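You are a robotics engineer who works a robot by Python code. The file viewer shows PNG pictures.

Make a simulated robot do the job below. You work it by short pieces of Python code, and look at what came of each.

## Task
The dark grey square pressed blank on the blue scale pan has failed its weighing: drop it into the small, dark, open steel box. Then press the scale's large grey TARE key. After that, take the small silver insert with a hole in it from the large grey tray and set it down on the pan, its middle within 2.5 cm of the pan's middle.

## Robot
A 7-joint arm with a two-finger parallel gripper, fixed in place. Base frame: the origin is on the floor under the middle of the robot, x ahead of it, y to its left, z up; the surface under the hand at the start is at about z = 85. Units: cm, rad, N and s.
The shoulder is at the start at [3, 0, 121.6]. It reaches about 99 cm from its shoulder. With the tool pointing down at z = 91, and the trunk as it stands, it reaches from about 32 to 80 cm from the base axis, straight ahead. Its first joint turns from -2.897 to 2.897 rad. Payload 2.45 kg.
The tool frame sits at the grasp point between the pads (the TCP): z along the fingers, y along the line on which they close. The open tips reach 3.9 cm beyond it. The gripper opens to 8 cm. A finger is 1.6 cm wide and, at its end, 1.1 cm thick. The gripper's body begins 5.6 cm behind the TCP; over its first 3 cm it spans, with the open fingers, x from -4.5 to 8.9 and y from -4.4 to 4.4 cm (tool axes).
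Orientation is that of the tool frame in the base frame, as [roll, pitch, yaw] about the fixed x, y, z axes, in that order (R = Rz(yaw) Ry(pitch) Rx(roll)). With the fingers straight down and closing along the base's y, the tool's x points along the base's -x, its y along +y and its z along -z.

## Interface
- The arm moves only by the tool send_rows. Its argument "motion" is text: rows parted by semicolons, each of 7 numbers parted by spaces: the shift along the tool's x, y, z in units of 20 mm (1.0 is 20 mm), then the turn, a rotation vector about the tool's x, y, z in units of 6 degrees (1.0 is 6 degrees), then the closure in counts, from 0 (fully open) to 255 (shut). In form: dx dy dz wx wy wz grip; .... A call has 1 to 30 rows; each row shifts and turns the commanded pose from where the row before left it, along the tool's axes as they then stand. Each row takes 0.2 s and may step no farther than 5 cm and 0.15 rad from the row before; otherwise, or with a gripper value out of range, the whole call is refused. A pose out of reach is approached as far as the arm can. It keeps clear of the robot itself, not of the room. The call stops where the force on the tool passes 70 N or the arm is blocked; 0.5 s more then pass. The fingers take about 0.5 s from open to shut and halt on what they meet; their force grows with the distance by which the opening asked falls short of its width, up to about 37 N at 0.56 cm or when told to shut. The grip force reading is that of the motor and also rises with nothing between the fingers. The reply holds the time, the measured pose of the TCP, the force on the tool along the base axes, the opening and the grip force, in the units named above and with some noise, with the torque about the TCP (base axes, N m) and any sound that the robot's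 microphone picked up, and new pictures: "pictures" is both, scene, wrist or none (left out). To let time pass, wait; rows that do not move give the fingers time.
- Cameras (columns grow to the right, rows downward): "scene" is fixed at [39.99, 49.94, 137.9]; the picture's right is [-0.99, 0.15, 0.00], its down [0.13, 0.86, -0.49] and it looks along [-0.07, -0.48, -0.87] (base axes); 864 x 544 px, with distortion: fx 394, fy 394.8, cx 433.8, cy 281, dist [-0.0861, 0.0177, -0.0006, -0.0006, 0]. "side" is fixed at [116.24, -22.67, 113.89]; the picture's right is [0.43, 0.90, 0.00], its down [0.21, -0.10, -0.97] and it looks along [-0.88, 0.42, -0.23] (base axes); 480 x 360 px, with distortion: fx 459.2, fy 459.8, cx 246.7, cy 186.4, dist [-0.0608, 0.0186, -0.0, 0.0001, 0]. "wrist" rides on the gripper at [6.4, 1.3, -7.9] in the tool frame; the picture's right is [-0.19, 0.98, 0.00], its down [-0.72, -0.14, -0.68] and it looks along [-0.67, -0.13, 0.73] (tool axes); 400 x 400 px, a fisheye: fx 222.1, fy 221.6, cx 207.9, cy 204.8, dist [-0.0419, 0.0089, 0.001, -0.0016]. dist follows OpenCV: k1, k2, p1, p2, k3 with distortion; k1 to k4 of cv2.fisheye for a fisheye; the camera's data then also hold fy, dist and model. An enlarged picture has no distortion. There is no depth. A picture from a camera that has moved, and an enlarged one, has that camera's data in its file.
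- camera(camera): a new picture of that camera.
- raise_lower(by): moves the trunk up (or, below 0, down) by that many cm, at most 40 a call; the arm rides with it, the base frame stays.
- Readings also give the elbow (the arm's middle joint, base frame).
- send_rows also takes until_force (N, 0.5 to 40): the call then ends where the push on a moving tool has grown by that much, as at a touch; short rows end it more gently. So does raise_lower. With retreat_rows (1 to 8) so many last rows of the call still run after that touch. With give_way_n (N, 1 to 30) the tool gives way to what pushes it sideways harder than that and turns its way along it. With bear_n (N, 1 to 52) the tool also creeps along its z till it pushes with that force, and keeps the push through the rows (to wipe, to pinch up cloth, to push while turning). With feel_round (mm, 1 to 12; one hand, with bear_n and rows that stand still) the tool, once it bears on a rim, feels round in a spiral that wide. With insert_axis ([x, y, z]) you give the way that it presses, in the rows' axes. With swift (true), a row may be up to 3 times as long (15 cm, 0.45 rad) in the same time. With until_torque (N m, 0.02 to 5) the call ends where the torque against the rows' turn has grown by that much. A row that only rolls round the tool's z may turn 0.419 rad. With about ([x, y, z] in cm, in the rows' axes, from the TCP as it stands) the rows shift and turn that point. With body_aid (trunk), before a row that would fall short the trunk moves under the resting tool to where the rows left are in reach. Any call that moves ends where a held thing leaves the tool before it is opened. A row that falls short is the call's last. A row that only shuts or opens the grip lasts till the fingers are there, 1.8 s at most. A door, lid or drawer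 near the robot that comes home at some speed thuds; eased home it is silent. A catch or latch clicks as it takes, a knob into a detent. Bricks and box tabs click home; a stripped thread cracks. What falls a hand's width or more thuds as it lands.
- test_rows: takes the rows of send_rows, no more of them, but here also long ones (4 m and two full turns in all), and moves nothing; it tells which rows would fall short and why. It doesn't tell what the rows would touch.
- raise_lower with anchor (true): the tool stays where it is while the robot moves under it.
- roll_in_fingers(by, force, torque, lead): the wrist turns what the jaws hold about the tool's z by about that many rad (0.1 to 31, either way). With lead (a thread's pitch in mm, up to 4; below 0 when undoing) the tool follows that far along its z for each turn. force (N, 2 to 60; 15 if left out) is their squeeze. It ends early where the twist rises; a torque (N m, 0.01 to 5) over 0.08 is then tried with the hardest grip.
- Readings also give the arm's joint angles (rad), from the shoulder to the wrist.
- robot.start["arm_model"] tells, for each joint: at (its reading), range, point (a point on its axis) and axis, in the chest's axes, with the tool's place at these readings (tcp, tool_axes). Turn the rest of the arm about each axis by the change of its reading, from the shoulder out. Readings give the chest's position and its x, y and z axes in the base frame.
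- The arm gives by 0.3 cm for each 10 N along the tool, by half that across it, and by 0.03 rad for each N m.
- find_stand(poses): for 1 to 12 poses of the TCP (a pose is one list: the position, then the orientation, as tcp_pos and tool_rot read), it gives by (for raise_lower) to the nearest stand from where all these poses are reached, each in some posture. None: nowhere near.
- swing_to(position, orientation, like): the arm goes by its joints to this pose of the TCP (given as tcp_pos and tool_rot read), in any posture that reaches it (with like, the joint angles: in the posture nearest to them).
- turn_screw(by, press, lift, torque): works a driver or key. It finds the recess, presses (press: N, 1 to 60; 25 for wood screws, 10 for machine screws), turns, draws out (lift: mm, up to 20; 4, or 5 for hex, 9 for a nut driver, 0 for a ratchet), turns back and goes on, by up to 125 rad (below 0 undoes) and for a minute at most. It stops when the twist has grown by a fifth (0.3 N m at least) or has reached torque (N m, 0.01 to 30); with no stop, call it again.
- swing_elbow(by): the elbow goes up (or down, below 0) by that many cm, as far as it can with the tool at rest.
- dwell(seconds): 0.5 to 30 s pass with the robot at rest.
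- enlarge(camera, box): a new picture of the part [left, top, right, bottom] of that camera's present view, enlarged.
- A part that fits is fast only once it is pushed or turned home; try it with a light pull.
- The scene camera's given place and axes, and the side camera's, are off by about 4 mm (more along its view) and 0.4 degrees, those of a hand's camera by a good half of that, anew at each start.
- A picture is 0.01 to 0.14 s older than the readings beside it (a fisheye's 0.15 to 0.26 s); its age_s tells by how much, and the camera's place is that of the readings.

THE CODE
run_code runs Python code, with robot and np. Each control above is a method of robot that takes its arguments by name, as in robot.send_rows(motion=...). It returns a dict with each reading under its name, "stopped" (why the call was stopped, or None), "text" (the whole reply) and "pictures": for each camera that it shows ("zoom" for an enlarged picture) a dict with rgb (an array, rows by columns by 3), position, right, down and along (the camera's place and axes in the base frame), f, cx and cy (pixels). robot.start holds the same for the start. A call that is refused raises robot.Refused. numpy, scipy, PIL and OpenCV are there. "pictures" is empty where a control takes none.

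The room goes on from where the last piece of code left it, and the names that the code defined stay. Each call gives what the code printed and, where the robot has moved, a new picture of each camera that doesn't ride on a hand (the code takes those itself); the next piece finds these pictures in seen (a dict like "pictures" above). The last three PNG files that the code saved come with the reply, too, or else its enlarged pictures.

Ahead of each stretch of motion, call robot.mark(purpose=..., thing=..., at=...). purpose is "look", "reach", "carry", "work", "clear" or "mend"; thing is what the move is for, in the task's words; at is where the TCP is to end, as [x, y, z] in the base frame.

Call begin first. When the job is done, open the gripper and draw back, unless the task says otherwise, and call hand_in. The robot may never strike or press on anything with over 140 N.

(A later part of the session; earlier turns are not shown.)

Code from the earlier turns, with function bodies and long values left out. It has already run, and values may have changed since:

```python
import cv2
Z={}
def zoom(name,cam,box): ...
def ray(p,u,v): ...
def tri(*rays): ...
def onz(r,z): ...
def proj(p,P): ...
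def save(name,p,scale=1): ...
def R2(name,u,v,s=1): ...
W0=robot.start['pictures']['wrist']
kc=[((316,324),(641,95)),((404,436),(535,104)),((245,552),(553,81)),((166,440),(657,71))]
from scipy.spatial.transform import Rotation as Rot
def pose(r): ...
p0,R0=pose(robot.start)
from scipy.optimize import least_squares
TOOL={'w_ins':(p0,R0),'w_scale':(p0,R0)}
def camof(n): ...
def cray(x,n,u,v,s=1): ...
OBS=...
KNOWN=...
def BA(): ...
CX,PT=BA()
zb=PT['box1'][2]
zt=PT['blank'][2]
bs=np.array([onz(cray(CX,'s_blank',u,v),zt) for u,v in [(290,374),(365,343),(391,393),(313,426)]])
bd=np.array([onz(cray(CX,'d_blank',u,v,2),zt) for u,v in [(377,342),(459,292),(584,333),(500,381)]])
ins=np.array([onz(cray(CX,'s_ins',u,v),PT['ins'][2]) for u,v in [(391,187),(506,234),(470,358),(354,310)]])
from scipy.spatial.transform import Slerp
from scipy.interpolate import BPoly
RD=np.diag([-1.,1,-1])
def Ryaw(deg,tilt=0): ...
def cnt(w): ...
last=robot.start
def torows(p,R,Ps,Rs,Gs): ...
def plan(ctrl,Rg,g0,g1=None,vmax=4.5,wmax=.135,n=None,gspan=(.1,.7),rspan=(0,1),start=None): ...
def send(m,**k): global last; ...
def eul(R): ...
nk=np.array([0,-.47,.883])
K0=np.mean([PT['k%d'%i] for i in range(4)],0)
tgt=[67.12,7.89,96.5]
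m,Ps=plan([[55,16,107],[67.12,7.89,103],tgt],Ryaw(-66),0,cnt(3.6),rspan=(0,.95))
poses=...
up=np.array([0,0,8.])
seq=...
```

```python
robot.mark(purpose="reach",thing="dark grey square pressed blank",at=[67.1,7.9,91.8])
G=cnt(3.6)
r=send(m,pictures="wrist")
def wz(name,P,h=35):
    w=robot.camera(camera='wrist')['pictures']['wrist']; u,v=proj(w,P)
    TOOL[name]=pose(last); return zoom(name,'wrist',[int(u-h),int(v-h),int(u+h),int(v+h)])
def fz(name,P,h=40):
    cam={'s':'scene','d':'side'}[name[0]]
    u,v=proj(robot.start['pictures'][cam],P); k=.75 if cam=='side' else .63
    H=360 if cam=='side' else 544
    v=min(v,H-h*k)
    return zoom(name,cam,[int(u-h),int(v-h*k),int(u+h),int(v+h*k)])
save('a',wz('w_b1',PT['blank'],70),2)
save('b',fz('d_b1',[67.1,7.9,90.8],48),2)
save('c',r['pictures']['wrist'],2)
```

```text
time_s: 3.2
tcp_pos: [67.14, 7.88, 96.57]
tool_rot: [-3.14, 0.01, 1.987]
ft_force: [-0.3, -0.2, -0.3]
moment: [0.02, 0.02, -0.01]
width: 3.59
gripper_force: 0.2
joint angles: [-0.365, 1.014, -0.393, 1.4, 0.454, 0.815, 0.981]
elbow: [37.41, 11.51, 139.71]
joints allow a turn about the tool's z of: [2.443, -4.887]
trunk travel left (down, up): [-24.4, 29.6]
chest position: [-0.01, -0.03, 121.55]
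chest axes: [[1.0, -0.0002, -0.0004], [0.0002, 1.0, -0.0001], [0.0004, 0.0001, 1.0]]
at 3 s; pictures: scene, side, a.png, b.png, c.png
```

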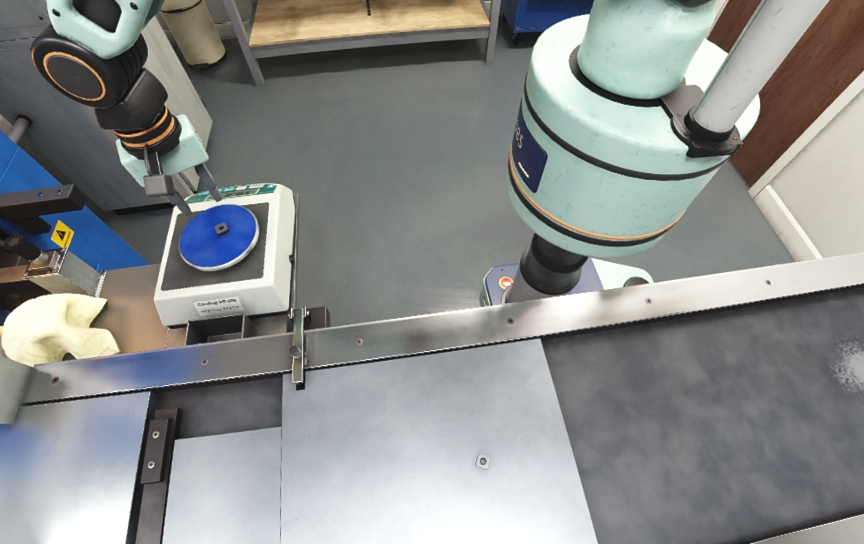

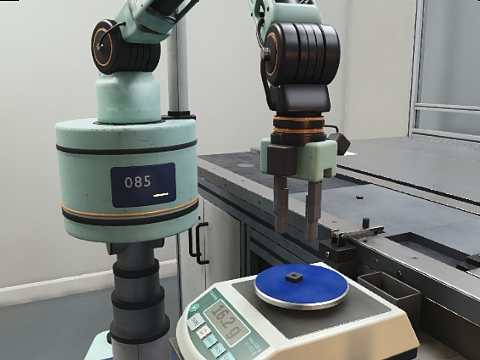

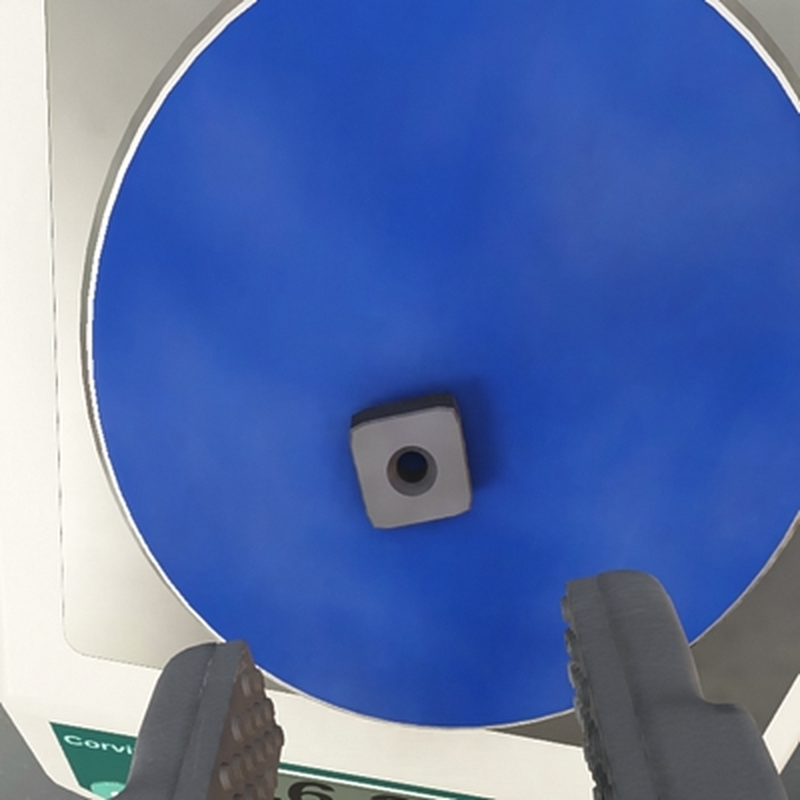

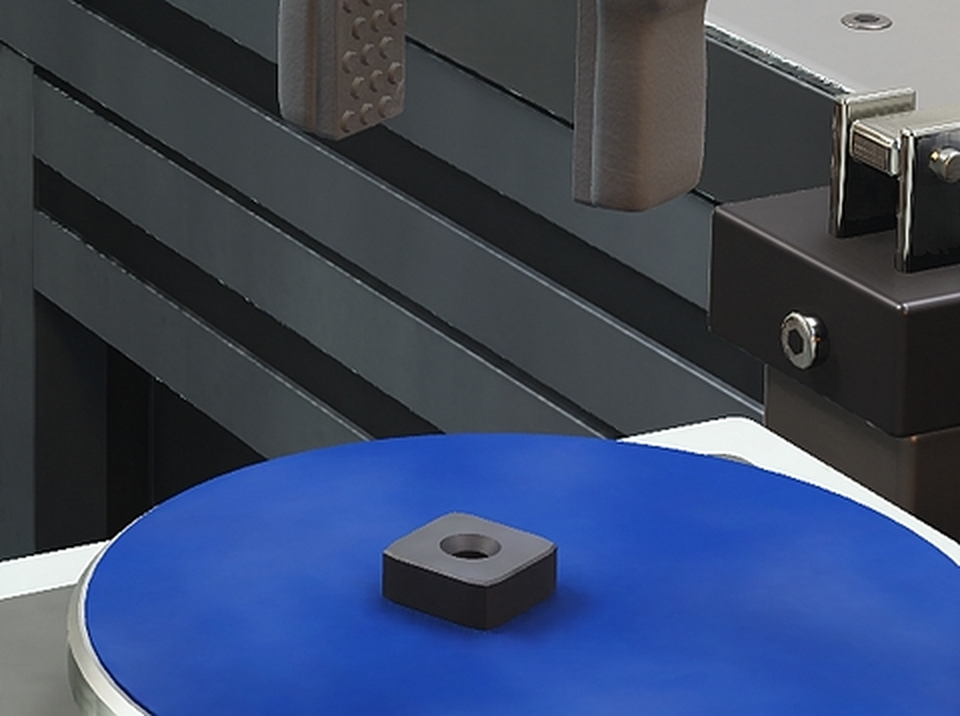

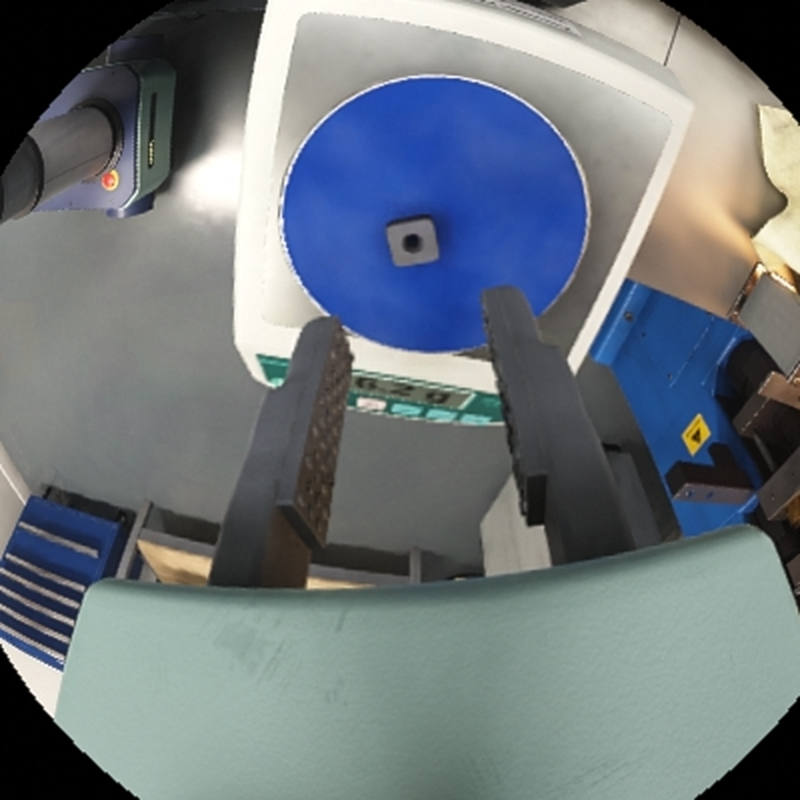

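```python
p1,R1=pose(last)
OBS['blank'].append(('w_b1',412,471,2)); OBS['pc'].append(('w_b1',50,722,2))
CX,PT=BA()
P,e=tri(cray(CX,'d_b1',405,111,2),cray(CX,'w_b1',247,640,2)); print('tip',R1.T@(P-p1),e)
save('a',fz('s_b1',[67.1,7.9,90.5],45))
save('b',wz('w_b1pan',[68.3,9.3,87.7],95),2)
```

```text
cost 8.415661589620289 cam [[ 0.326 -0.239  0.428  0.003  0.004 -0.004]
 [ 0.116 -0.176 -0.138  0.002 -0.    -0.001]
 [-0.159 -0.052  0.09  -0.001  0.    -0.003]]
blank [67.224  7.929 88.414] [0.108 0.1   0.149] [0.004 0.008 0.05  0.028]
ins [32.992 46.783 87.312] [0.104 0.118 0.087] [0.013 0.016 0.027]
dot [61.617 -4.492 83.721] [0.123 0.112 0.167] [0.026 0.026]
pc [60.36  -0.922 85.51 ] [0.109 0.101 0.155] [0.008 0.01  0.021]
di3 [72.931 -1.321 85.349] [0.136 0.125 0.175] [0.024 0.024]
box1 [64.079 21.555 84.223] [0.107 0.106 0.137] [0.033 0.028 0.077]
box2 [72.641 21.542 84.282] [0.124 0.124 0.156] [0.009 0.009]
knob [54.664 30.473 89.884] [0.09  0.094 0.106] [0.006 0.018 0.102]
screw [67.658 29.573 87.136] [0.113 0.119 0.139] [0.004 0.008 0.059]
screw2 [46.59  29.509 87.085] [0.084 0.086 0.095] [0.003 0.009 0.05 ]
plate [76.842 16.532 85.879] [0.132 0.129 0.164] [0.026 0.026 0.008]
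k0 [63.152 -4.489 83.767] [0.125 0.114 0.169] [0.007 0.007]
k1 [65.869 -4.486 83.787] [0.129 0.118 0.172] [0.059 0.059]
k2 [65.911 -6.288 82.829] [0.132 0.12  0.177] [0.005 0.005]
k3 [63.212 -6.304 82.78 ] [0.128 0.117 0.174] [0.004 0.004]
tip [ 0.706 -1.717  2.463] [0.07073435571279267, 0.07073435571279726]
at 3 s; pictures: a.png, b.png
```

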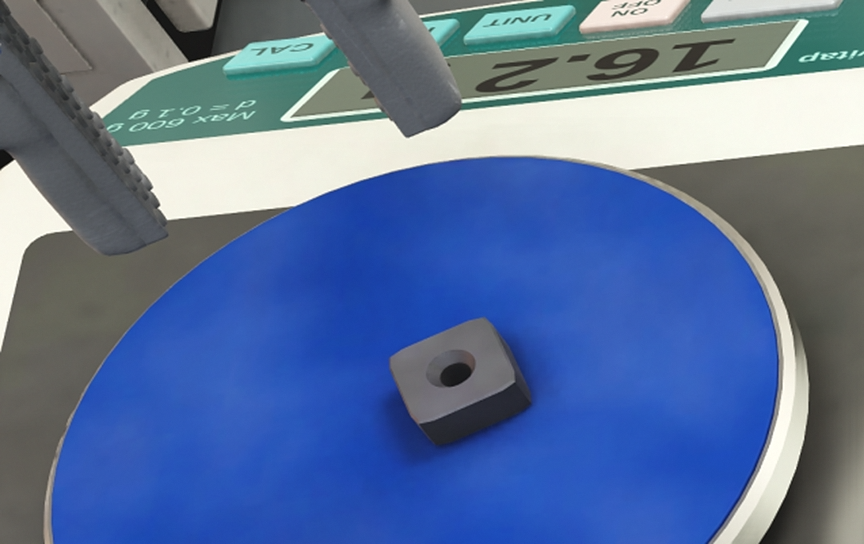

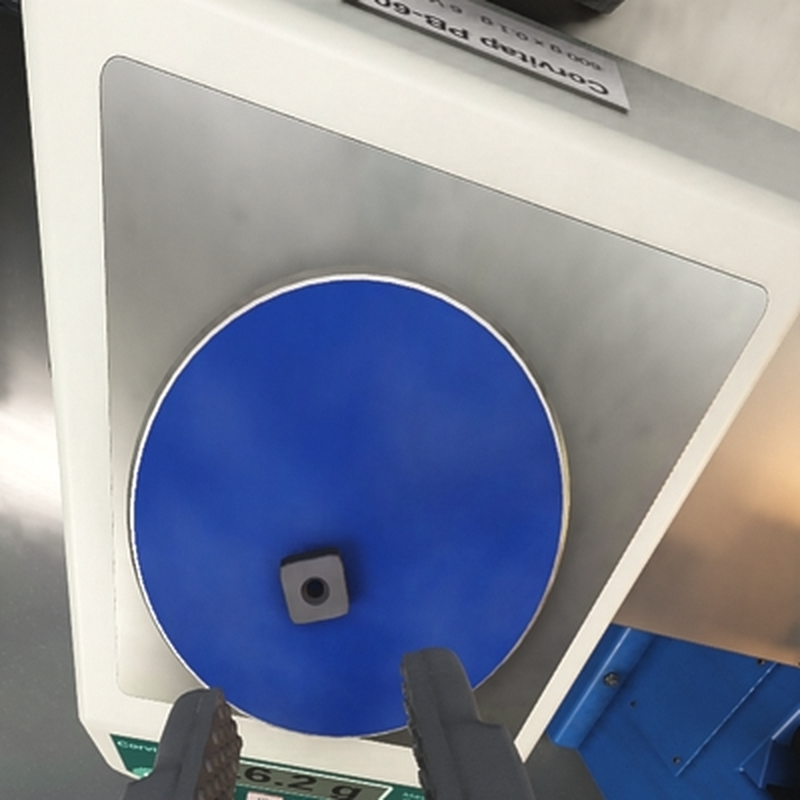

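```python
P,e=tri(cray(CX,'d_b1',405,111,2),cray(CX,'w_b1',247,640,2),cray(CX,'s_b1',408,137)); print('tip',R1.T@(P-p1),e)
P,e=tri(cray(CX,'w_b1',567,582,2),cray(CX,'s_b1',168,236)); print('tip',R1.T@(P-p1),e)
def ontool(r,p,R,ax,val):
    o=R.T@(r[0]-p); d=R.T@r[1]; return o+d*(val-o[ax])/d[ax]
for uv,y in [((337,140),-1.8),((405,111),-1.8),((574,200),1.8)]: print(ontool(cray(CX,'d_b1',*uv,2),p1,R1,1,y))
print('open',ontool(ray(W0,137,154),p0,R0,1,-4),ontool(ray(W0,276,129),p0,R0,1,4))
print(R1.T@(Z['w_b1']['position']-p1),R0.T@(W0['position']-p0))
# blank height
c=onz(cray(CX,'d_blank',500,381,2),PT['blank'][2]); o,d=cray(CX,'d_blank',500,435,2); t=np.linalg.norm((c-o)[:2])/np.linalg.norm(d[:2]); print('bottom',o+t*d,c)
def panfit(name,z):
    im=Z[name]['rgb'].astype(int); mk=((im[...,2]-im[...,0]>55)&(im[...,2]-im[...,1]>45)).astype(np.uint8)
    cs,_=cv2.findContours(mk,cv2.RETR_EXTERNAL,cv2.CHAIN_APPROX_NONE); c=max(cs,key=cv2.contourArea)[::4,0]
    X=np.array([onz(cray(CX,name,u,v),z) for u,v in c])[:,:2]
    s=least_squares(lambda q:np.linalg.norm(X-q[:2],axis=1)-q[2],[68,9,6],loss='cauchy',f_scale=.03); return s.x
for z in (87.6,87.7,87.8): print(z,[panfit(n,z) for n in ('s_scale','w_b1pan','d_scale')])
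save('a',fz('d_g1',p1+[0,0,2],60),2)
```

```text
tip [ 0.721 -1.717  2.479] [0.058719696965453615, 0.08460796106290325, 0.02985779356033757]
tip [0.628 2.112 2.585] [0.027544815846917738, 0.027544815846911763]
[-0.633 -1.8    2.601]
[ 0.932 -1.8    2.575]
[-0.305  1.8    2.688]
open [ 1.032 -4.     3.134] [1.093 4.    3.081]
[ 6.329  1.42  -7.876] [ 6.277  1.248 -7.823]
bottom [68.408  7.468 87.763] [68.399  7.454 88.414]
87.6 [array([68.102,  8.438,  6.107]), array([68.02 ,  8.569,  6.108]), array([67.815,  8.607,  6.126])]
87.7 [array([68.045,  8.52 ,  6.095]), array([68.007,  8.603,  6.071]), array([67.999,  8.489,  6.103])]
87.8 [array([67.988,  8.603,  6.083]), array([67.994,  8.636,  6.034]), array([68.182,  8.371,  6.08 ])]
at 3 s; pictures: a.png
```

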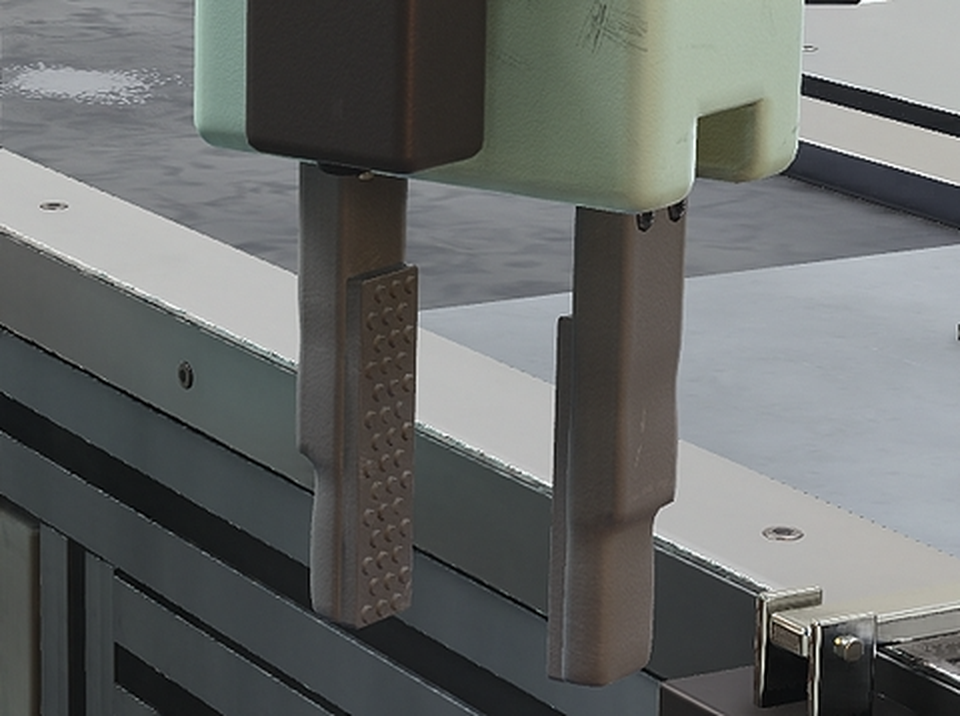

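```python
c=robot.camera(camera='wrist'); print(c['text'])
for w,(p,R) in [(W0,(p0,R0)),(Z['w_ins'],(p0,R0)),(r['pictures']['wrist'],(p1,R1)),(Z['w_b1'],(p1,R1)),(c['pictures']['wrist'],(p1,R1))]:
    print(R.T@(w['position']-p),R.T@w['right'],R.T@w['down'],R.T@w['along'])
save('a',fz('d_tips',[67.1,7.9,94.2],32),2)
save('b',wz('w_tips',p1+R1@np.array([.8,0,2.6]),65),2)
```

```text
taken
[ 6.277  1.248 -7.823] [-0.194  0.981 -0.001] [-0.717 -0.142 -0.683] [-0.67  -0.132  0.731]
[ 6.277  1.248 -7.823] [-0.194  0.981 -0.001] [-0.717 -0.142 -0.683] [-0.67  -0.132  0.731]
[ 6.329  1.42  -7.876] [-0.192  0.981 -0.   ] [-0.72  -0.141 -0.679] [-0.667 -0.13   0.734]
[ 6.329  1.42  -7.876] [-0.192  0.981 -0.   ] [-0.72  -0.141 -0.679] [-0.667 -0.13   0.734]
[ 6.329  1.42  -7.876] [-0.192  0.981 -0.   ] [-0.72  -0.141 -0.679] [-0.667 -0.13   0.734]
at 3 s; pictures: a.png, b.png
```

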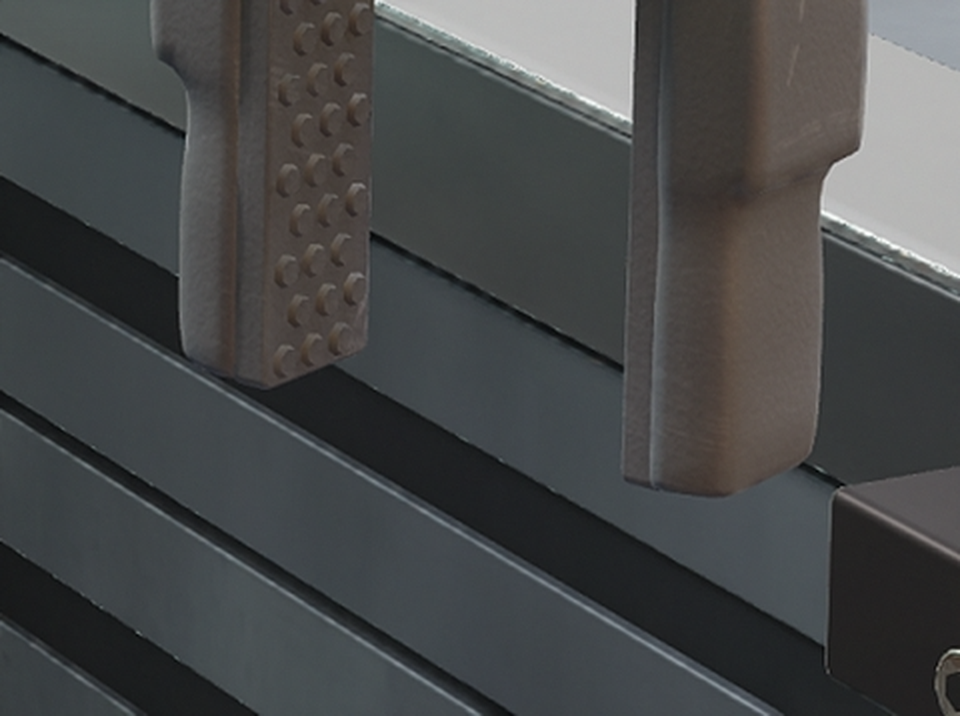

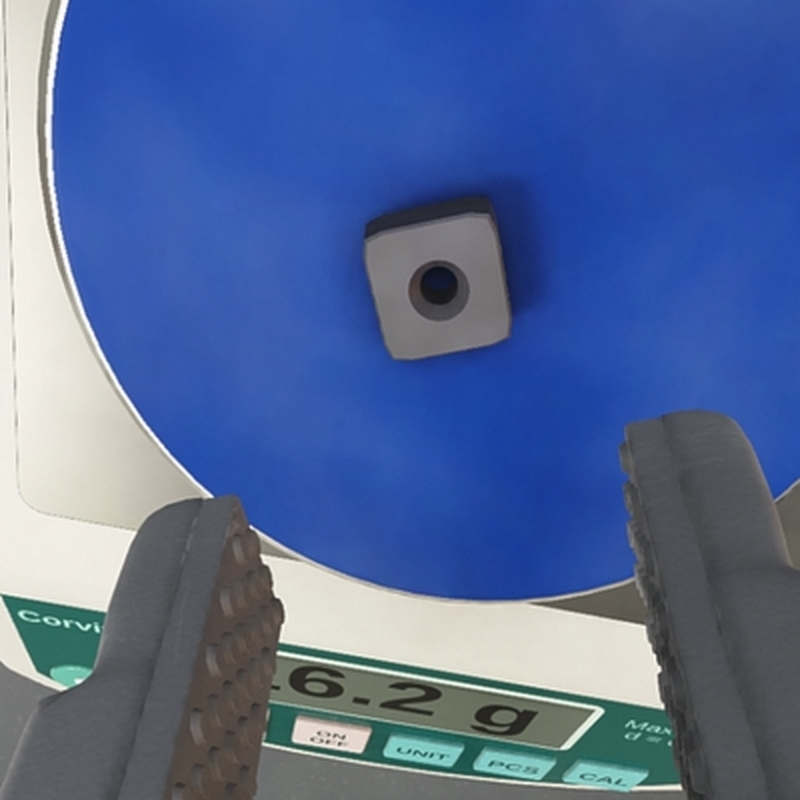

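```python
def cray(x,n,u,v,s=1):
    o,d=R2(n,u,v,s); c=camof(n); t=x[6*c:6*c+3]; w=x[6*c+3:6*c+6]
    p=Z[n]; A=np.c_[p['right'],p['down'],p['along']] if c<2 else np.eye(3)
    return o+A@t, Rot.from_rotvec(A@w).apply(d)
# fingertip corner sightings: (p,R,width,sx,sy,obs)
TIPS=[(p0,R0,8,-1,-1,('d_grip',326,655,2)),(p0,R0,8,-1,1,('d_grip',668,639,2)),(p0,R0,8,1,1,('d_grip',625,633,2)),(p0,R0,8,-1,1,('s_grip',234,413,1)),
 (p1,R1,3.59,-1,-1,('d_tips',266,389,2)),(p1,R1,3.59,1,-1,('d_tips',367,347,2)),(p1,R1,3.59,-1,1,('d_tips',621,480,2)),
 (p1,R1,3.59,1,-1,('w_tips',236,494,2)),(p1,R1,3.59,1,1,('w_tips',625,422,2)),(p1,R1,3.59,1,-1,('s_b1',408,137,1)),(p1,R1,3.59,1,1,('s_b1',168,236,1))]
def BA(show=None):
    names=list(OBS)
    X0=np.concatenate([np.zeros(18),[.7,.1,.3,3.9]]+[tri(*[R2(*o) for o in OBS[n]])[0] for n in names])
    def tipres(x):
        a,b,k,L=x[18:22]; out=[]
        for p,R,w,sx,sy,ob in TIPS:
            P=p+R@np.array([sx*a,sy*(w/2+b),L-k*(8-w)]); o,d=cray(x,*ob); out.append(np.cross(P-o,d))
        return np.array(out)
    def res(x):
        r=[]
        for c,(st,sw) in enumerate([([.4,.4,.7],.007),([.4,.4,.7],.007),([.2,.2,.25],.004)]):
            r+=list(x[6*c:6*c+3]/np.array(st))+list(x[6*c+3:6*c+6]/sw)
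        r+=list((x[18:22]-[.75,.05,.3,3.9])/np.array([.1,.1,.1,.05]))
        for i,n in enumerate(names):
            P=x[22+3*i:25+3*i]
            for ob in OBS[n]:
                o,d=cray(x,*ob); sg=.04 if ob[0][0]!='w' else .02+.0015*np.linalg.norm(P-o)
                r+=list(np.cross(P-o,d)/sg)
        return np.r_[r,tipres(x).ravel()/.05]
    s=least_squares(res,X0)
    sd=np.sqrt(np.diag(np.linalg.inv(s.jac.T@s.jac)))
    PT={n:s.x[22+3*i:25+3*i] for i,n in enumerate(names)}
    print('cost',s.cost,'cam',s.x[:18].reshape(3,6),'tip',s.x[18:22],np.linalg.norm(tipres(s.x),axis=1))
    for i,n in enumerate(names):
        if show is None or n in show: print(n,PT[n],sd[22+3*i:25+3*i],np.array([np.linalg.norm(np.cross(PT[n]-cray(s.x,*ob)[0],cray(s.x,*ob)[1])) for ob in OBS[n]]))
    return s.x[:22],PT
CX,PT=BA()
for z in (87.7,87.8,87.9): print(z,[panfit(n,z) for n in ('s_scale','w_b1pan','d_scale')])
q=np.array([onz(cray(CX,'w_tips',u,v,2),PT['blank'][2]) for u,v in [(363,239),(491,211),(510,338),(393,361)]]);e=np.roll(q,-1,0)-q; print(np.linalg.norm(e,axis=1),np.degrees(np.arctan2(e[:,1],e[:,0])))
```

```text
cost 16.93366553241665 cam [[ 0.307 -0.131  0.329  0.005  0.008 -0.002]
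 [-0.114 -0.221 -0.086  0.002  0.002  0.002]
 [-0.127 -0.156  0.013  0.004  0.001  0.003]] tip [0.749 0.107 0.312 3.903] [0.037 0.018 0.041 0.053 0.03  0.038 0.007 0.085 0.054 0.021 0.04 ]
blank [67.039  7.898 88.373] [0.042 0.043 0.128] [0.024 0.03  0.075 0.08 ]
ins [32.845 46.875 87.215] [0.068 0.082 0.087] [0.037 0.017 0.083]
dot [61.371 -4.559 83.701] [0.063 0.065 0.141] [0.028 0.028]
pc [60.137 -0.976 85.484] [0.053 0.055 0.131] [0.02  0.008 0.042]
di3 [72.705 -1.404 85.31 ] [0.065 0.059 0.149] [0.024 0.024]
box1 [63.925 21.511 84.162] [0.06  0.057 0.117] [0.037 0.029 0.075]
box2 [72.492 21.482 84.208] [0.066 0.06  0.135] [0.015 0.015]
knob [54.539 30.473 89.824] [0.058 0.052 0.097] [0.005 0.019 0.069]
screw [67.54  29.534 87.063] [0.065 0.058 0.124] [0.001 0.008 0.047]
screw2 [46.446 29.511 87.027] [0.058 0.057 0.085] [0.01  0.019 0.094]
plate [76.682 16.463 85.812] [0.066 0.058 0.142] [0.021 0.017 0.033]
k0 [62.907 -4.559 83.745] [0.064 0.064 0.142] [0.005 0.005]
k1 [65.626 -4.562 83.761] [0.064 0.063 0.145] [0.057 0.057]
k2 [65.66  -6.369 82.802] [0.067 0.066 0.149] [0.008 0.008]
k3 [62.959 -6.379 82.758] [0.066 0.067 0.146] [0.007 0.007]
87.7 [array([67.829,  8.496,  6.094]), array([67.845,  8.649,  6.097]), array([67.878,  8.387,  6.103])]
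87.8 [array([67.772,  8.579,  6.082]), array([67.833,  8.682,  6.06 ]), array([68.061,  8.269,  6.08 ])]
87.9 [array([67.716,  8.661,  6.07 ]), array([67.82 ,  8.715,  6.024]), array([68.244,  8.151,  6.057])]
[1.742 1.751 1.706 1.74 ] [  24.794  -66.668 -155.56   114.51 ]
at 3 s; pictures: none, as the robot has not moved
```

```python
def tipL(w): return CX[21]-CX[20]*(8-w)
cmd=(np.array(tgt),Ryaw(-66))
tgt=np.array([67.04,7.9,90.15]); G=cnt(2.7)
m,Ps=plan([tgt],Ryaw(-66),G,vmax=1.6,start=cmd); cmd=(tgt,Ryaw(-66))
r=send(m); p2,R2_=pose(last)
save('a',fz('d_b2',[67.04,7.9,88.6],36),2)
save('b',wz('w_b2',PT['blank'],55),2)
save('c',fz('s_b2',[67.04,7.9,88.6],45))
```

```text
time_s: 5.3
tcp_pos: [67.31, 7.86, 90.25]
tool_rot: [3.137, 0.001, 1.988]
ft_force: [-0.3, 0.7, 0.5]
moment: [0.02, 0.0, -0.02]
width: 2.71
gripper_force: 0.0
joint angles: [-0.349, 1.126, -0.372, 1.365, 0.511, 0.74, 0.944]
elbow: [39.44, 11.87, 135.74]
joints allow a turn about the tool's z of: [2.443, -4.887]
trunk travel left (down, up): [-24.4, 29.6]
chest position: [0.0, 0.08, 121.58]
chest axes: [[1.0, -0.0002, -0.0004], [0.0002, 1.0, -0.0001], [0.0004, 0.0001, 1.0]]
at 5 s; pictures: scene, side, a.png, b.png, c.png
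```

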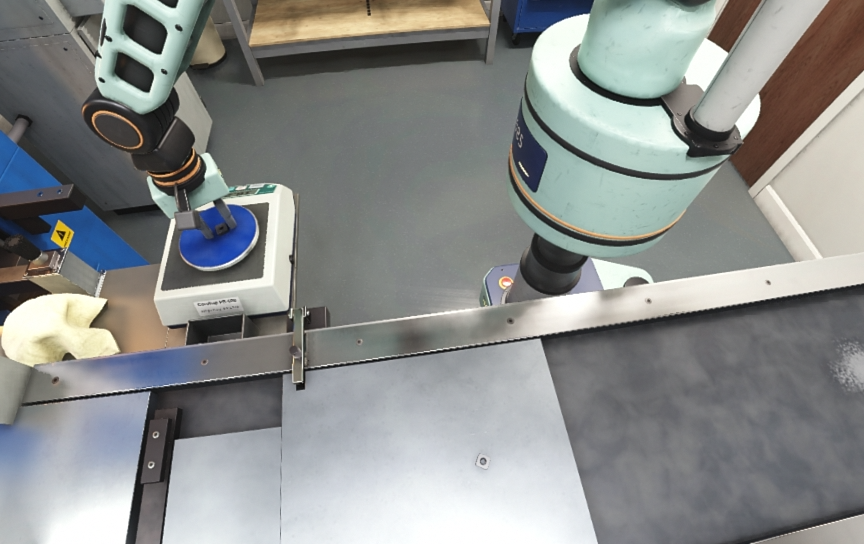

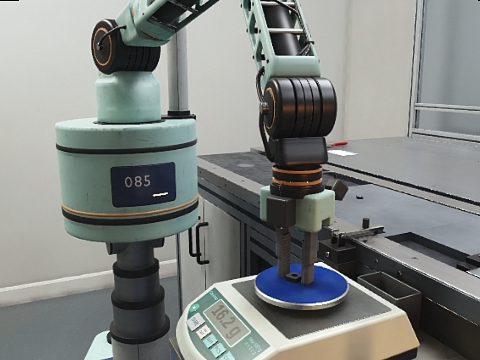

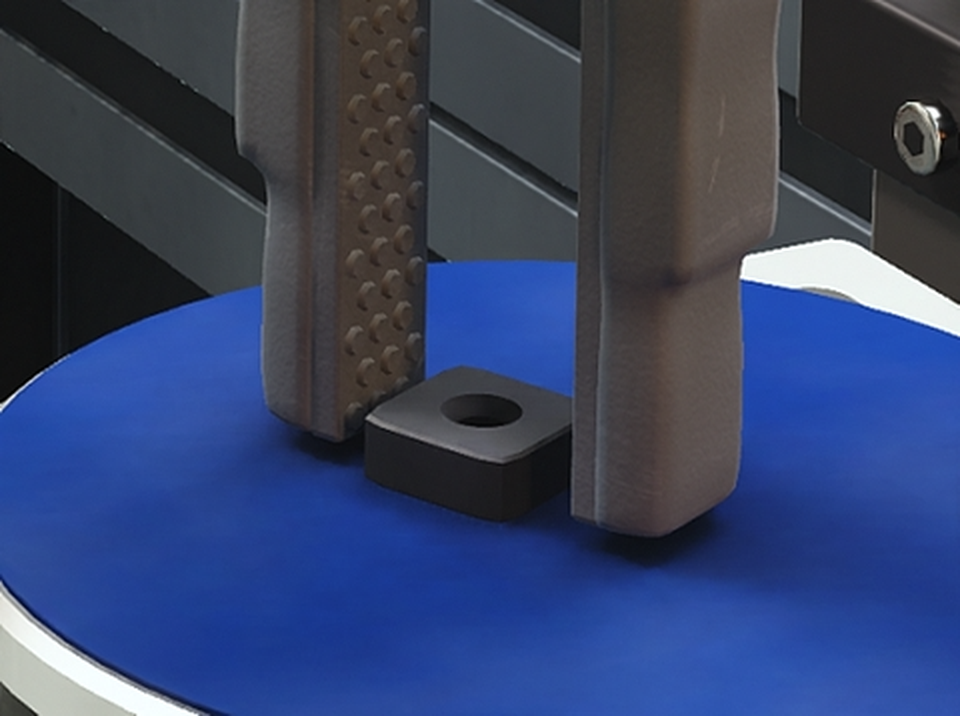

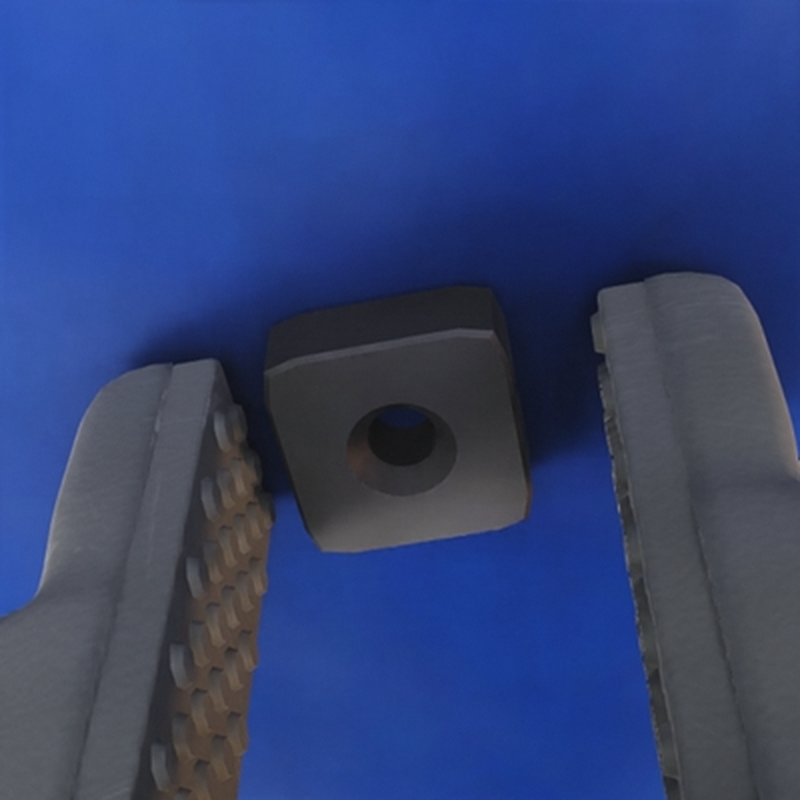

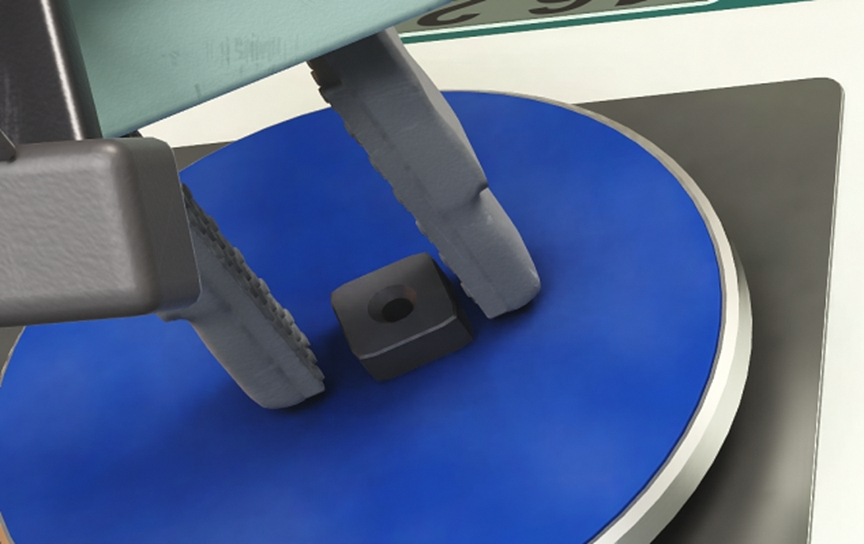

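```python
TIPS+=[(p2,R2_,2.71,-1,-1,('d_b2',342,442,2)),(p2,R2_,2.71,-1,1,('d_b2',570,516,2)),(p2,R2_,2.71,1,-1,('w_b2',218,358,2)),(p2,R2_,2.71,1,1,('w_b2',597,289,2)),(p2,R2_,2.71,1,-1,('s_b2',487,319,1)),(p2,R2_,2.71,1,1,('s_b2',326,389,1))]
OBS['blank'].append(('w_b2',402,450,2))
CX,PT=BA(['blank','ins','k0','k1','k2','k3','box1','box2'])
a,_=tri(cray(CX,'w_b2',218,358,2),cray(CX,'s_b2',487,319));b,_=tri(cray(CX,'w_b2',597,289,2),cray(CX,'s_b2',326,389));print(a,b)
print(R2_.T@(PT['blank']-p2),tipL(2.71))
for uv,y in [((342,442),-1.46),((570,516),1.46)]: print(ontool(cray(CX,'d_b2',*uv,2),p2,R2_,1,y))
print(R2_.T@(Z['w_b2']['position']-p2))
```

```text
cost 46.085107311181865 cam [[ 0.522 -0.025  0.556  0.007  0.002 -0.001]
 [-0.035 -0.258 -0.073  0.002  0.001  0.004]
 [ 0.012 -0.096 -0.052 -0.002  0.001  0.003]] tip [0.758 0.094 0.318 3.899] [0.023 0.026 0.04  0.029 0.027 0.022 0.009 0.085 0.183 0.05  0.083 0.043
 0.04  0.16  0.101 0.051 0.077]
blank [67.102  7.821 88.463] [0.031 0.034 0.115] [0.008 0.021 0.052 0.187 0.113]
ins [32.92  46.732 87.231] [0.062 0.076 0.083] [0.032 0.014 0.09 ]
box1 [63.974 21.43  84.205] [0.051 0.049 0.107] [0.035 0.026 0.08 ]
box2 [72.548 21.394 84.257] [0.057 0.052 0.121] [0.008 0.008]
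k0 [63.009 -4.612 83.86 ] [0.055 0.054 0.131] [0.004 0.004]
k1 [65.73  -4.617 83.88 ] [0.055 0.053 0.133] [0.058 0.058]
k2 [65.771 -6.423 82.931] [0.057 0.056 0.137] [0.007 0.007]
k3 [63.068 -6.431 82.883] [0.057 0.057 0.135] [0.008 0.008]
[65.558  8.12  88.224] [68.24   9.174 88.044]
[ 0.051 -0.214  1.785] 2.2154790040581855
[-0.671 -1.46   2.26 ]
[-0.834  1.46   2.159]
[ 6.462  1.209 -7.921]
at 5 s; pictures: none, as the robot has not moved
```

```python
SAM=[(W0,p0,R0),(Z['w_b1'],p1,R1),(Z['w_b2'],p2,R2_)]
def axes(w): return np.c_[w['right'],w['down'],w['along']]
MT=np.mean([R.T@(w['position']-p) for w,p,R in SAM]+[np.array([6.4,1.3,-7.9])]*4,0)
MR=Rot.from_matrix([R.T@axes(w) for w,p,R in SAM]).mean().as_matrix()
def tpose(w):
    R=Rot.from_matrix(axes(w)@MR.T).as_matrix(); return w['position']-R@MT,R
TP=[tpose(w) for w,_,_ in SAM]
for p,R in TP: print(p,np.array(eul(R)))
def cray(x,n,u,v,s=1):
    o,d=R2(n,u,v,s); c=camof(n); t=x[6*c:6*c+3]; w=x[6*c+3:6*c+6]; A=axes(Z[n])
    return o+A@t, Rot.from_rotvec(A@w).apply(d)
TIPS=[(*TP[{8:0,3.59:1,2.71:2}[t[2]]],*t[2:]) for t in TIPS]
CX,PT=BA()
print(TP[2][1].T@(PT['blank']-TP[2][0]),tipL(2.71))
for z in (87.7,87.8,87.9): print(z,[panfit(n,z) for n in ('s_scale','w_b1pan','d_scale')])
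```

```text
[ 29.606  33.098 108.463] [3.14  0.002 3.141]
[67.277  7.898 96.545] [-3.141  0.008  1.987]
[67.188  7.904 90.276] [ 3.138 -0.     1.989]
cost 33.700284739637546 cam [[ 0.314  0.035  0.754  0.009  0.004 -0.002]
 [ 0.112 -0.118  0.22   0.003 -0.     0.006]
 [ 0.026 -0.065  0.401 -0.002 -0.002 -0.004]] tip [0.757 0.077 0.314 3.886] [0.039 0.025 0.032 0.031 0.051 0.048 0.045 0.055 0.024 0.09  0.026 0.111
 0.055 0.031 0.003 0.109 0.06 ]
blank [67.1    7.85  88.465] [0.031 0.033 0.113] [0.009 0.017 0.057 0.136 0.094]
ins [33.053 46.579 87.271] [0.065 0.077 0.083] [0.018 0.01  0.04 ]
dot [61.496 -4.524 83.871] [0.054 0.053 0.126] [0.025 0.025]
pc [60.277 -0.949 85.607] [0.043 0.044 0.118] [0.045 0.029 0.137]
di3 [72.782 -1.391 85.444] [0.055 0.049 0.133] [0.02 0.02]
box1 [63.969 21.404 84.216] [0.051 0.047 0.107] [0.031 0.025 0.077]
box2 [72.503 21.372 84.246] [0.057 0.052 0.12 ] [0.003 0.003]
knob [54.592 30.354 89.825] [0.052 0.047 0.089] [0.009 0.027 0.085]
screw [67.547 29.399 87.056] [0.057 0.052 0.109] [0.003 0.012 0.062]
screw2 [46.553 29.381 87.078] [0.051 0.048 0.082] [0.004 0.015 0.053]
plate [76.696 16.378 85.856] [0.057 0.051 0.126] [0.034 0.031 0.043]
k0 [63.025 -4.524 83.912] [0.054 0.053 0.127] [0.009 0.009]
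k1 [65.735 -4.528 83.926] [0.054 0.052 0.13 ] [0.061 0.061]
k2 [65.774 -6.327 82.985] [0.057 0.055 0.134] [0.002 0.002]
k3 [63.083 -6.336 82.942] [0.056 0.055 0.131] [0.003 0.003]
[-0.014 -0.108  1.811] 2.2235526939073718
87.7 [array([67.934,  8.404,  6.089]), array([67.939,  8.572,  5.985]), array([67.811,  8.449,  6.089])]
87.8 [array([67.877,  8.487,  6.077]), array([67.927,  8.606,  5.948]), array([67.994,  8.331,  6.066])]
87.9 [array([67.819,  8.57 ,  6.065]), array([67.915,  8.64 ,  5.911]), array([68.178,  8.214,  6.043])]
at 5 s; pictures: none, as the robot has not moved
```

```python
g1=cnt(2.08); G=cnt(1.48)
r=send(f"0 -0.05 0.08 0 0 0 {g1}; 0 0 0.02 0 0 0 {g1}; 0 0 0.04 0 0 0 {g1}; 0 0 0.045 0 0 0 {g1}; 0 0 0 0 0 0 {G}")
print(tpose(robot.camera(camera='wrist')['pictures']['wrist'])[0])
save('a',fz('d_b3',[67.04,7.9,88.6],36),2)
save('b',wz('w_b3',PT['blank'],55),2)
```

```text
time_s: 7.0
tcp_pos: [67.09, 7.86, 89.77]
tool_rot: [3.139, -0.001, 1.988]
ft_force: [-0.5, -1.0, 0.1]
moment: [-0.03, -0.01, 0.01]
width: 1.8
gripper_force: 17.0
joint angles: [-0.347, 1.127, -0.37, 1.372, 0.511, 0.733, 0.941]
elbow: [39.47, 11.53, 135.71]
joints allow a turn about the tool's z of: [2.443, -4.887]
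trunk travel left (down, up): [-24.4, 29.6]
chest position: [0.01, 0.08, 121.58]
chest axes: [[1.0, -0.0002, -0.0004], [0.0002, 1.0, -0.0001], [0.0004, 0.0001, 1.0]]
[67.012  7.814 89.928]
at 7 s; pictures: scene, side, a.png, b.png
```

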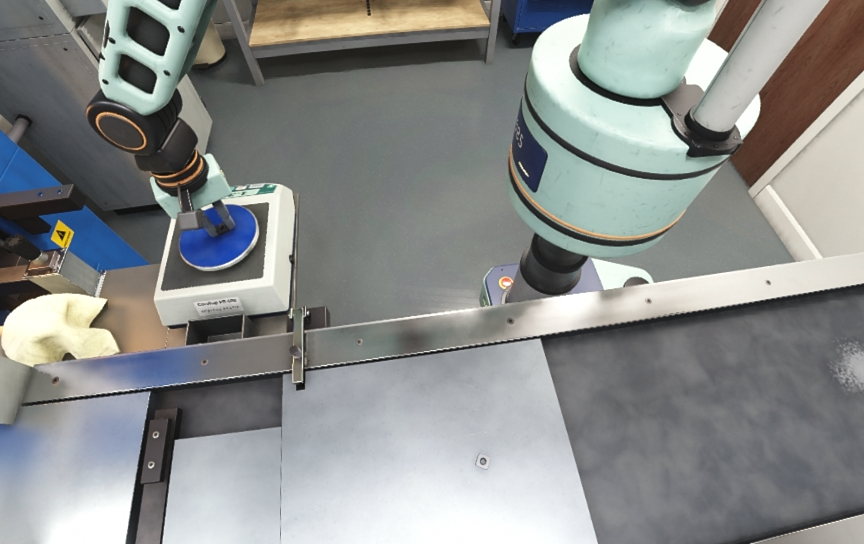

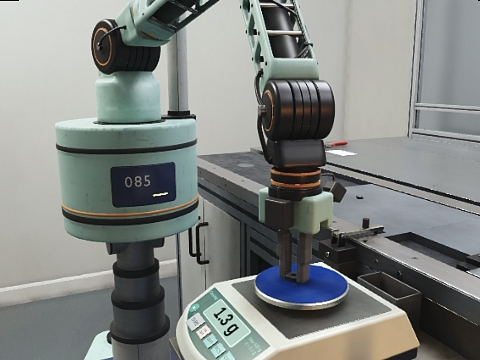

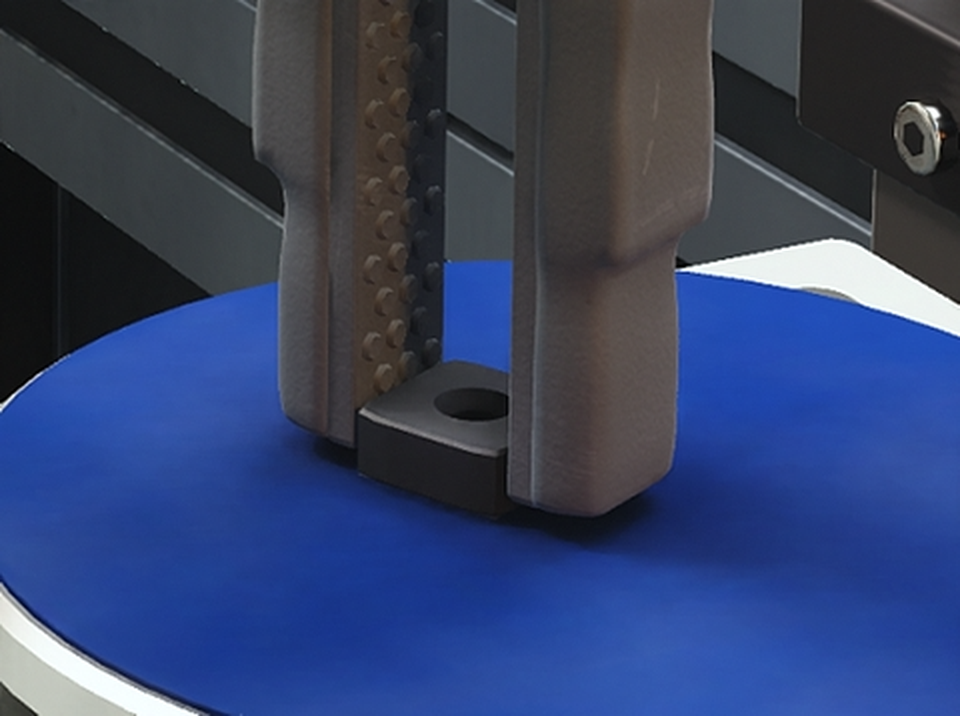

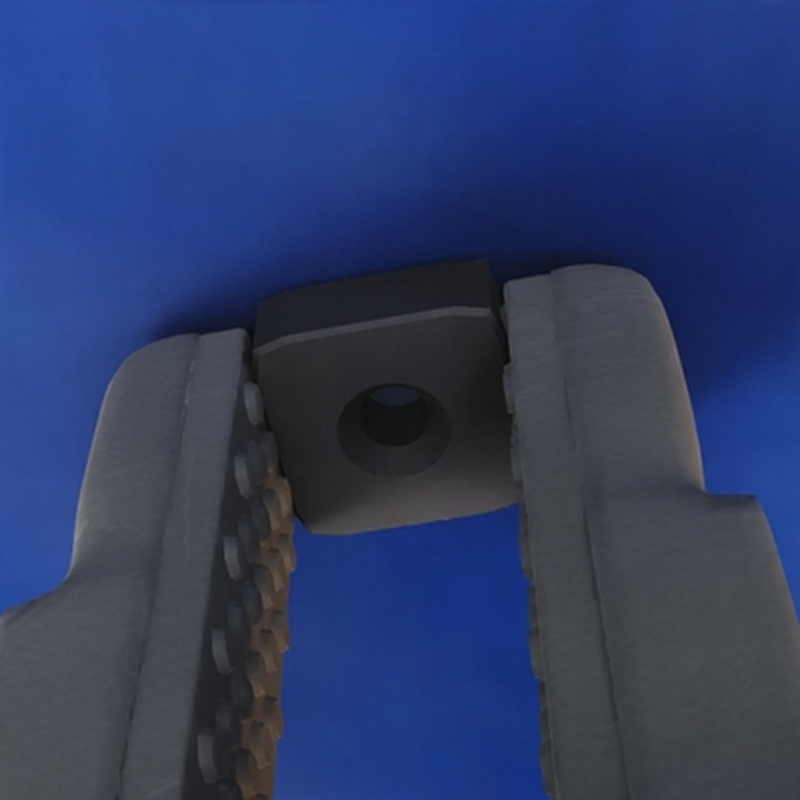

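```python
def here():
    w=robot.camera(camera='wrist')['pictures']['wrist']; a,A=tpose(w); b,B=pose(last)
    return (a+b)/2, Rot.from_matrix([A,B]).mean().as_matrix()
bc=np.array([onz(cray(CX,'d_box2',u,v,2),PT['box1'][2]) for u,v in [(100,221),(561,489),(850,411),(367,160)]]);print(bc)
print('rail edge',onz(cray(CX,'d_box2',700,112,2),87.0),onz(cray(CX,'s_scale',500,501),87.0))
bx,by,_=bc.mean(0)
st=here(); p=st[0]
tgt=np.array([bx,by,84.8])
m,Ps=plan([p+[0,0,5],[bx,by-4,96],[bx,by,95],[bx,by,90],tgt],Ryaw(-90),G,vmax=2.6,rspan=(.06,.75),start=st)
print(Ps); t=robot.test_rows(motion=m)['text'];print(t)
assert 'every row is in reach' in t
robot.mark(purpose="carry",thing="dark grey square pressed blank, into the small dark open steel box",at=[float(v) for v in tgt])
r=send(m,pictures='wrist')
save('a',r['pictures']['wrist'],2)
save('b',fz('d_b4',[bx,by,85],55),2)
```

```text
[[63.994 21.423 84.216]
 [72.461 21.418 84.216]
 [72.459 26.043 84.216]
 [64.012 25.947 84.216]]
rail edge [69.58  26.179 87.   ] [61.653 26.618 87.   ]
[[67.051  7.837 89.849]
 [67.056  7.892 90.38 ]
 [67.116  8.509 91.621]
 [67.263 10.094 92.895]
 [67.456 12.28  93.803]
 [67.652 14.64  94.303]
 [67.839 17.051 94.415]
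 [68.007 19.434 94.042]
 [68.138 21.571 92.944]
 [68.208 22.983 91.005]
 [68.228 23.555 88.708]
 [68.231 23.692 86.68 ]
 [68.231 23.707 85.304]
 [68.231 23.708 84.8  ]]
every row is in reach
time_s: 10.0
tcp_pos: [68.37, 23.69, 84.66]
tool_rot: [-3.14, 0.006, 1.571]
ft_force: [0.5, 0.1, 0.1]
moment: [0.0, 0.01, 0.05]
width: 1.8
gripper_force: 17.5
joint angles: [-0.572, 1.351, -0.459, 1.051, 0.599, 0.864, 1.616]
elbow: [37.9, 20.43, 127.01]
joints allow a turn about the tool's z of: [1.571, -5.411]
trunk travel left (down, up): [-24.4, 29.6]
chest position: [0.01, 0.09, 121.58]
chest axes: [[1.0, -0.0002, -0.0004], [0.0002, 1.0, -0.0002], [0.0004, 0.0002, 1.0]]
at 10 s; pictures: scene, side, a.png, b.png
```

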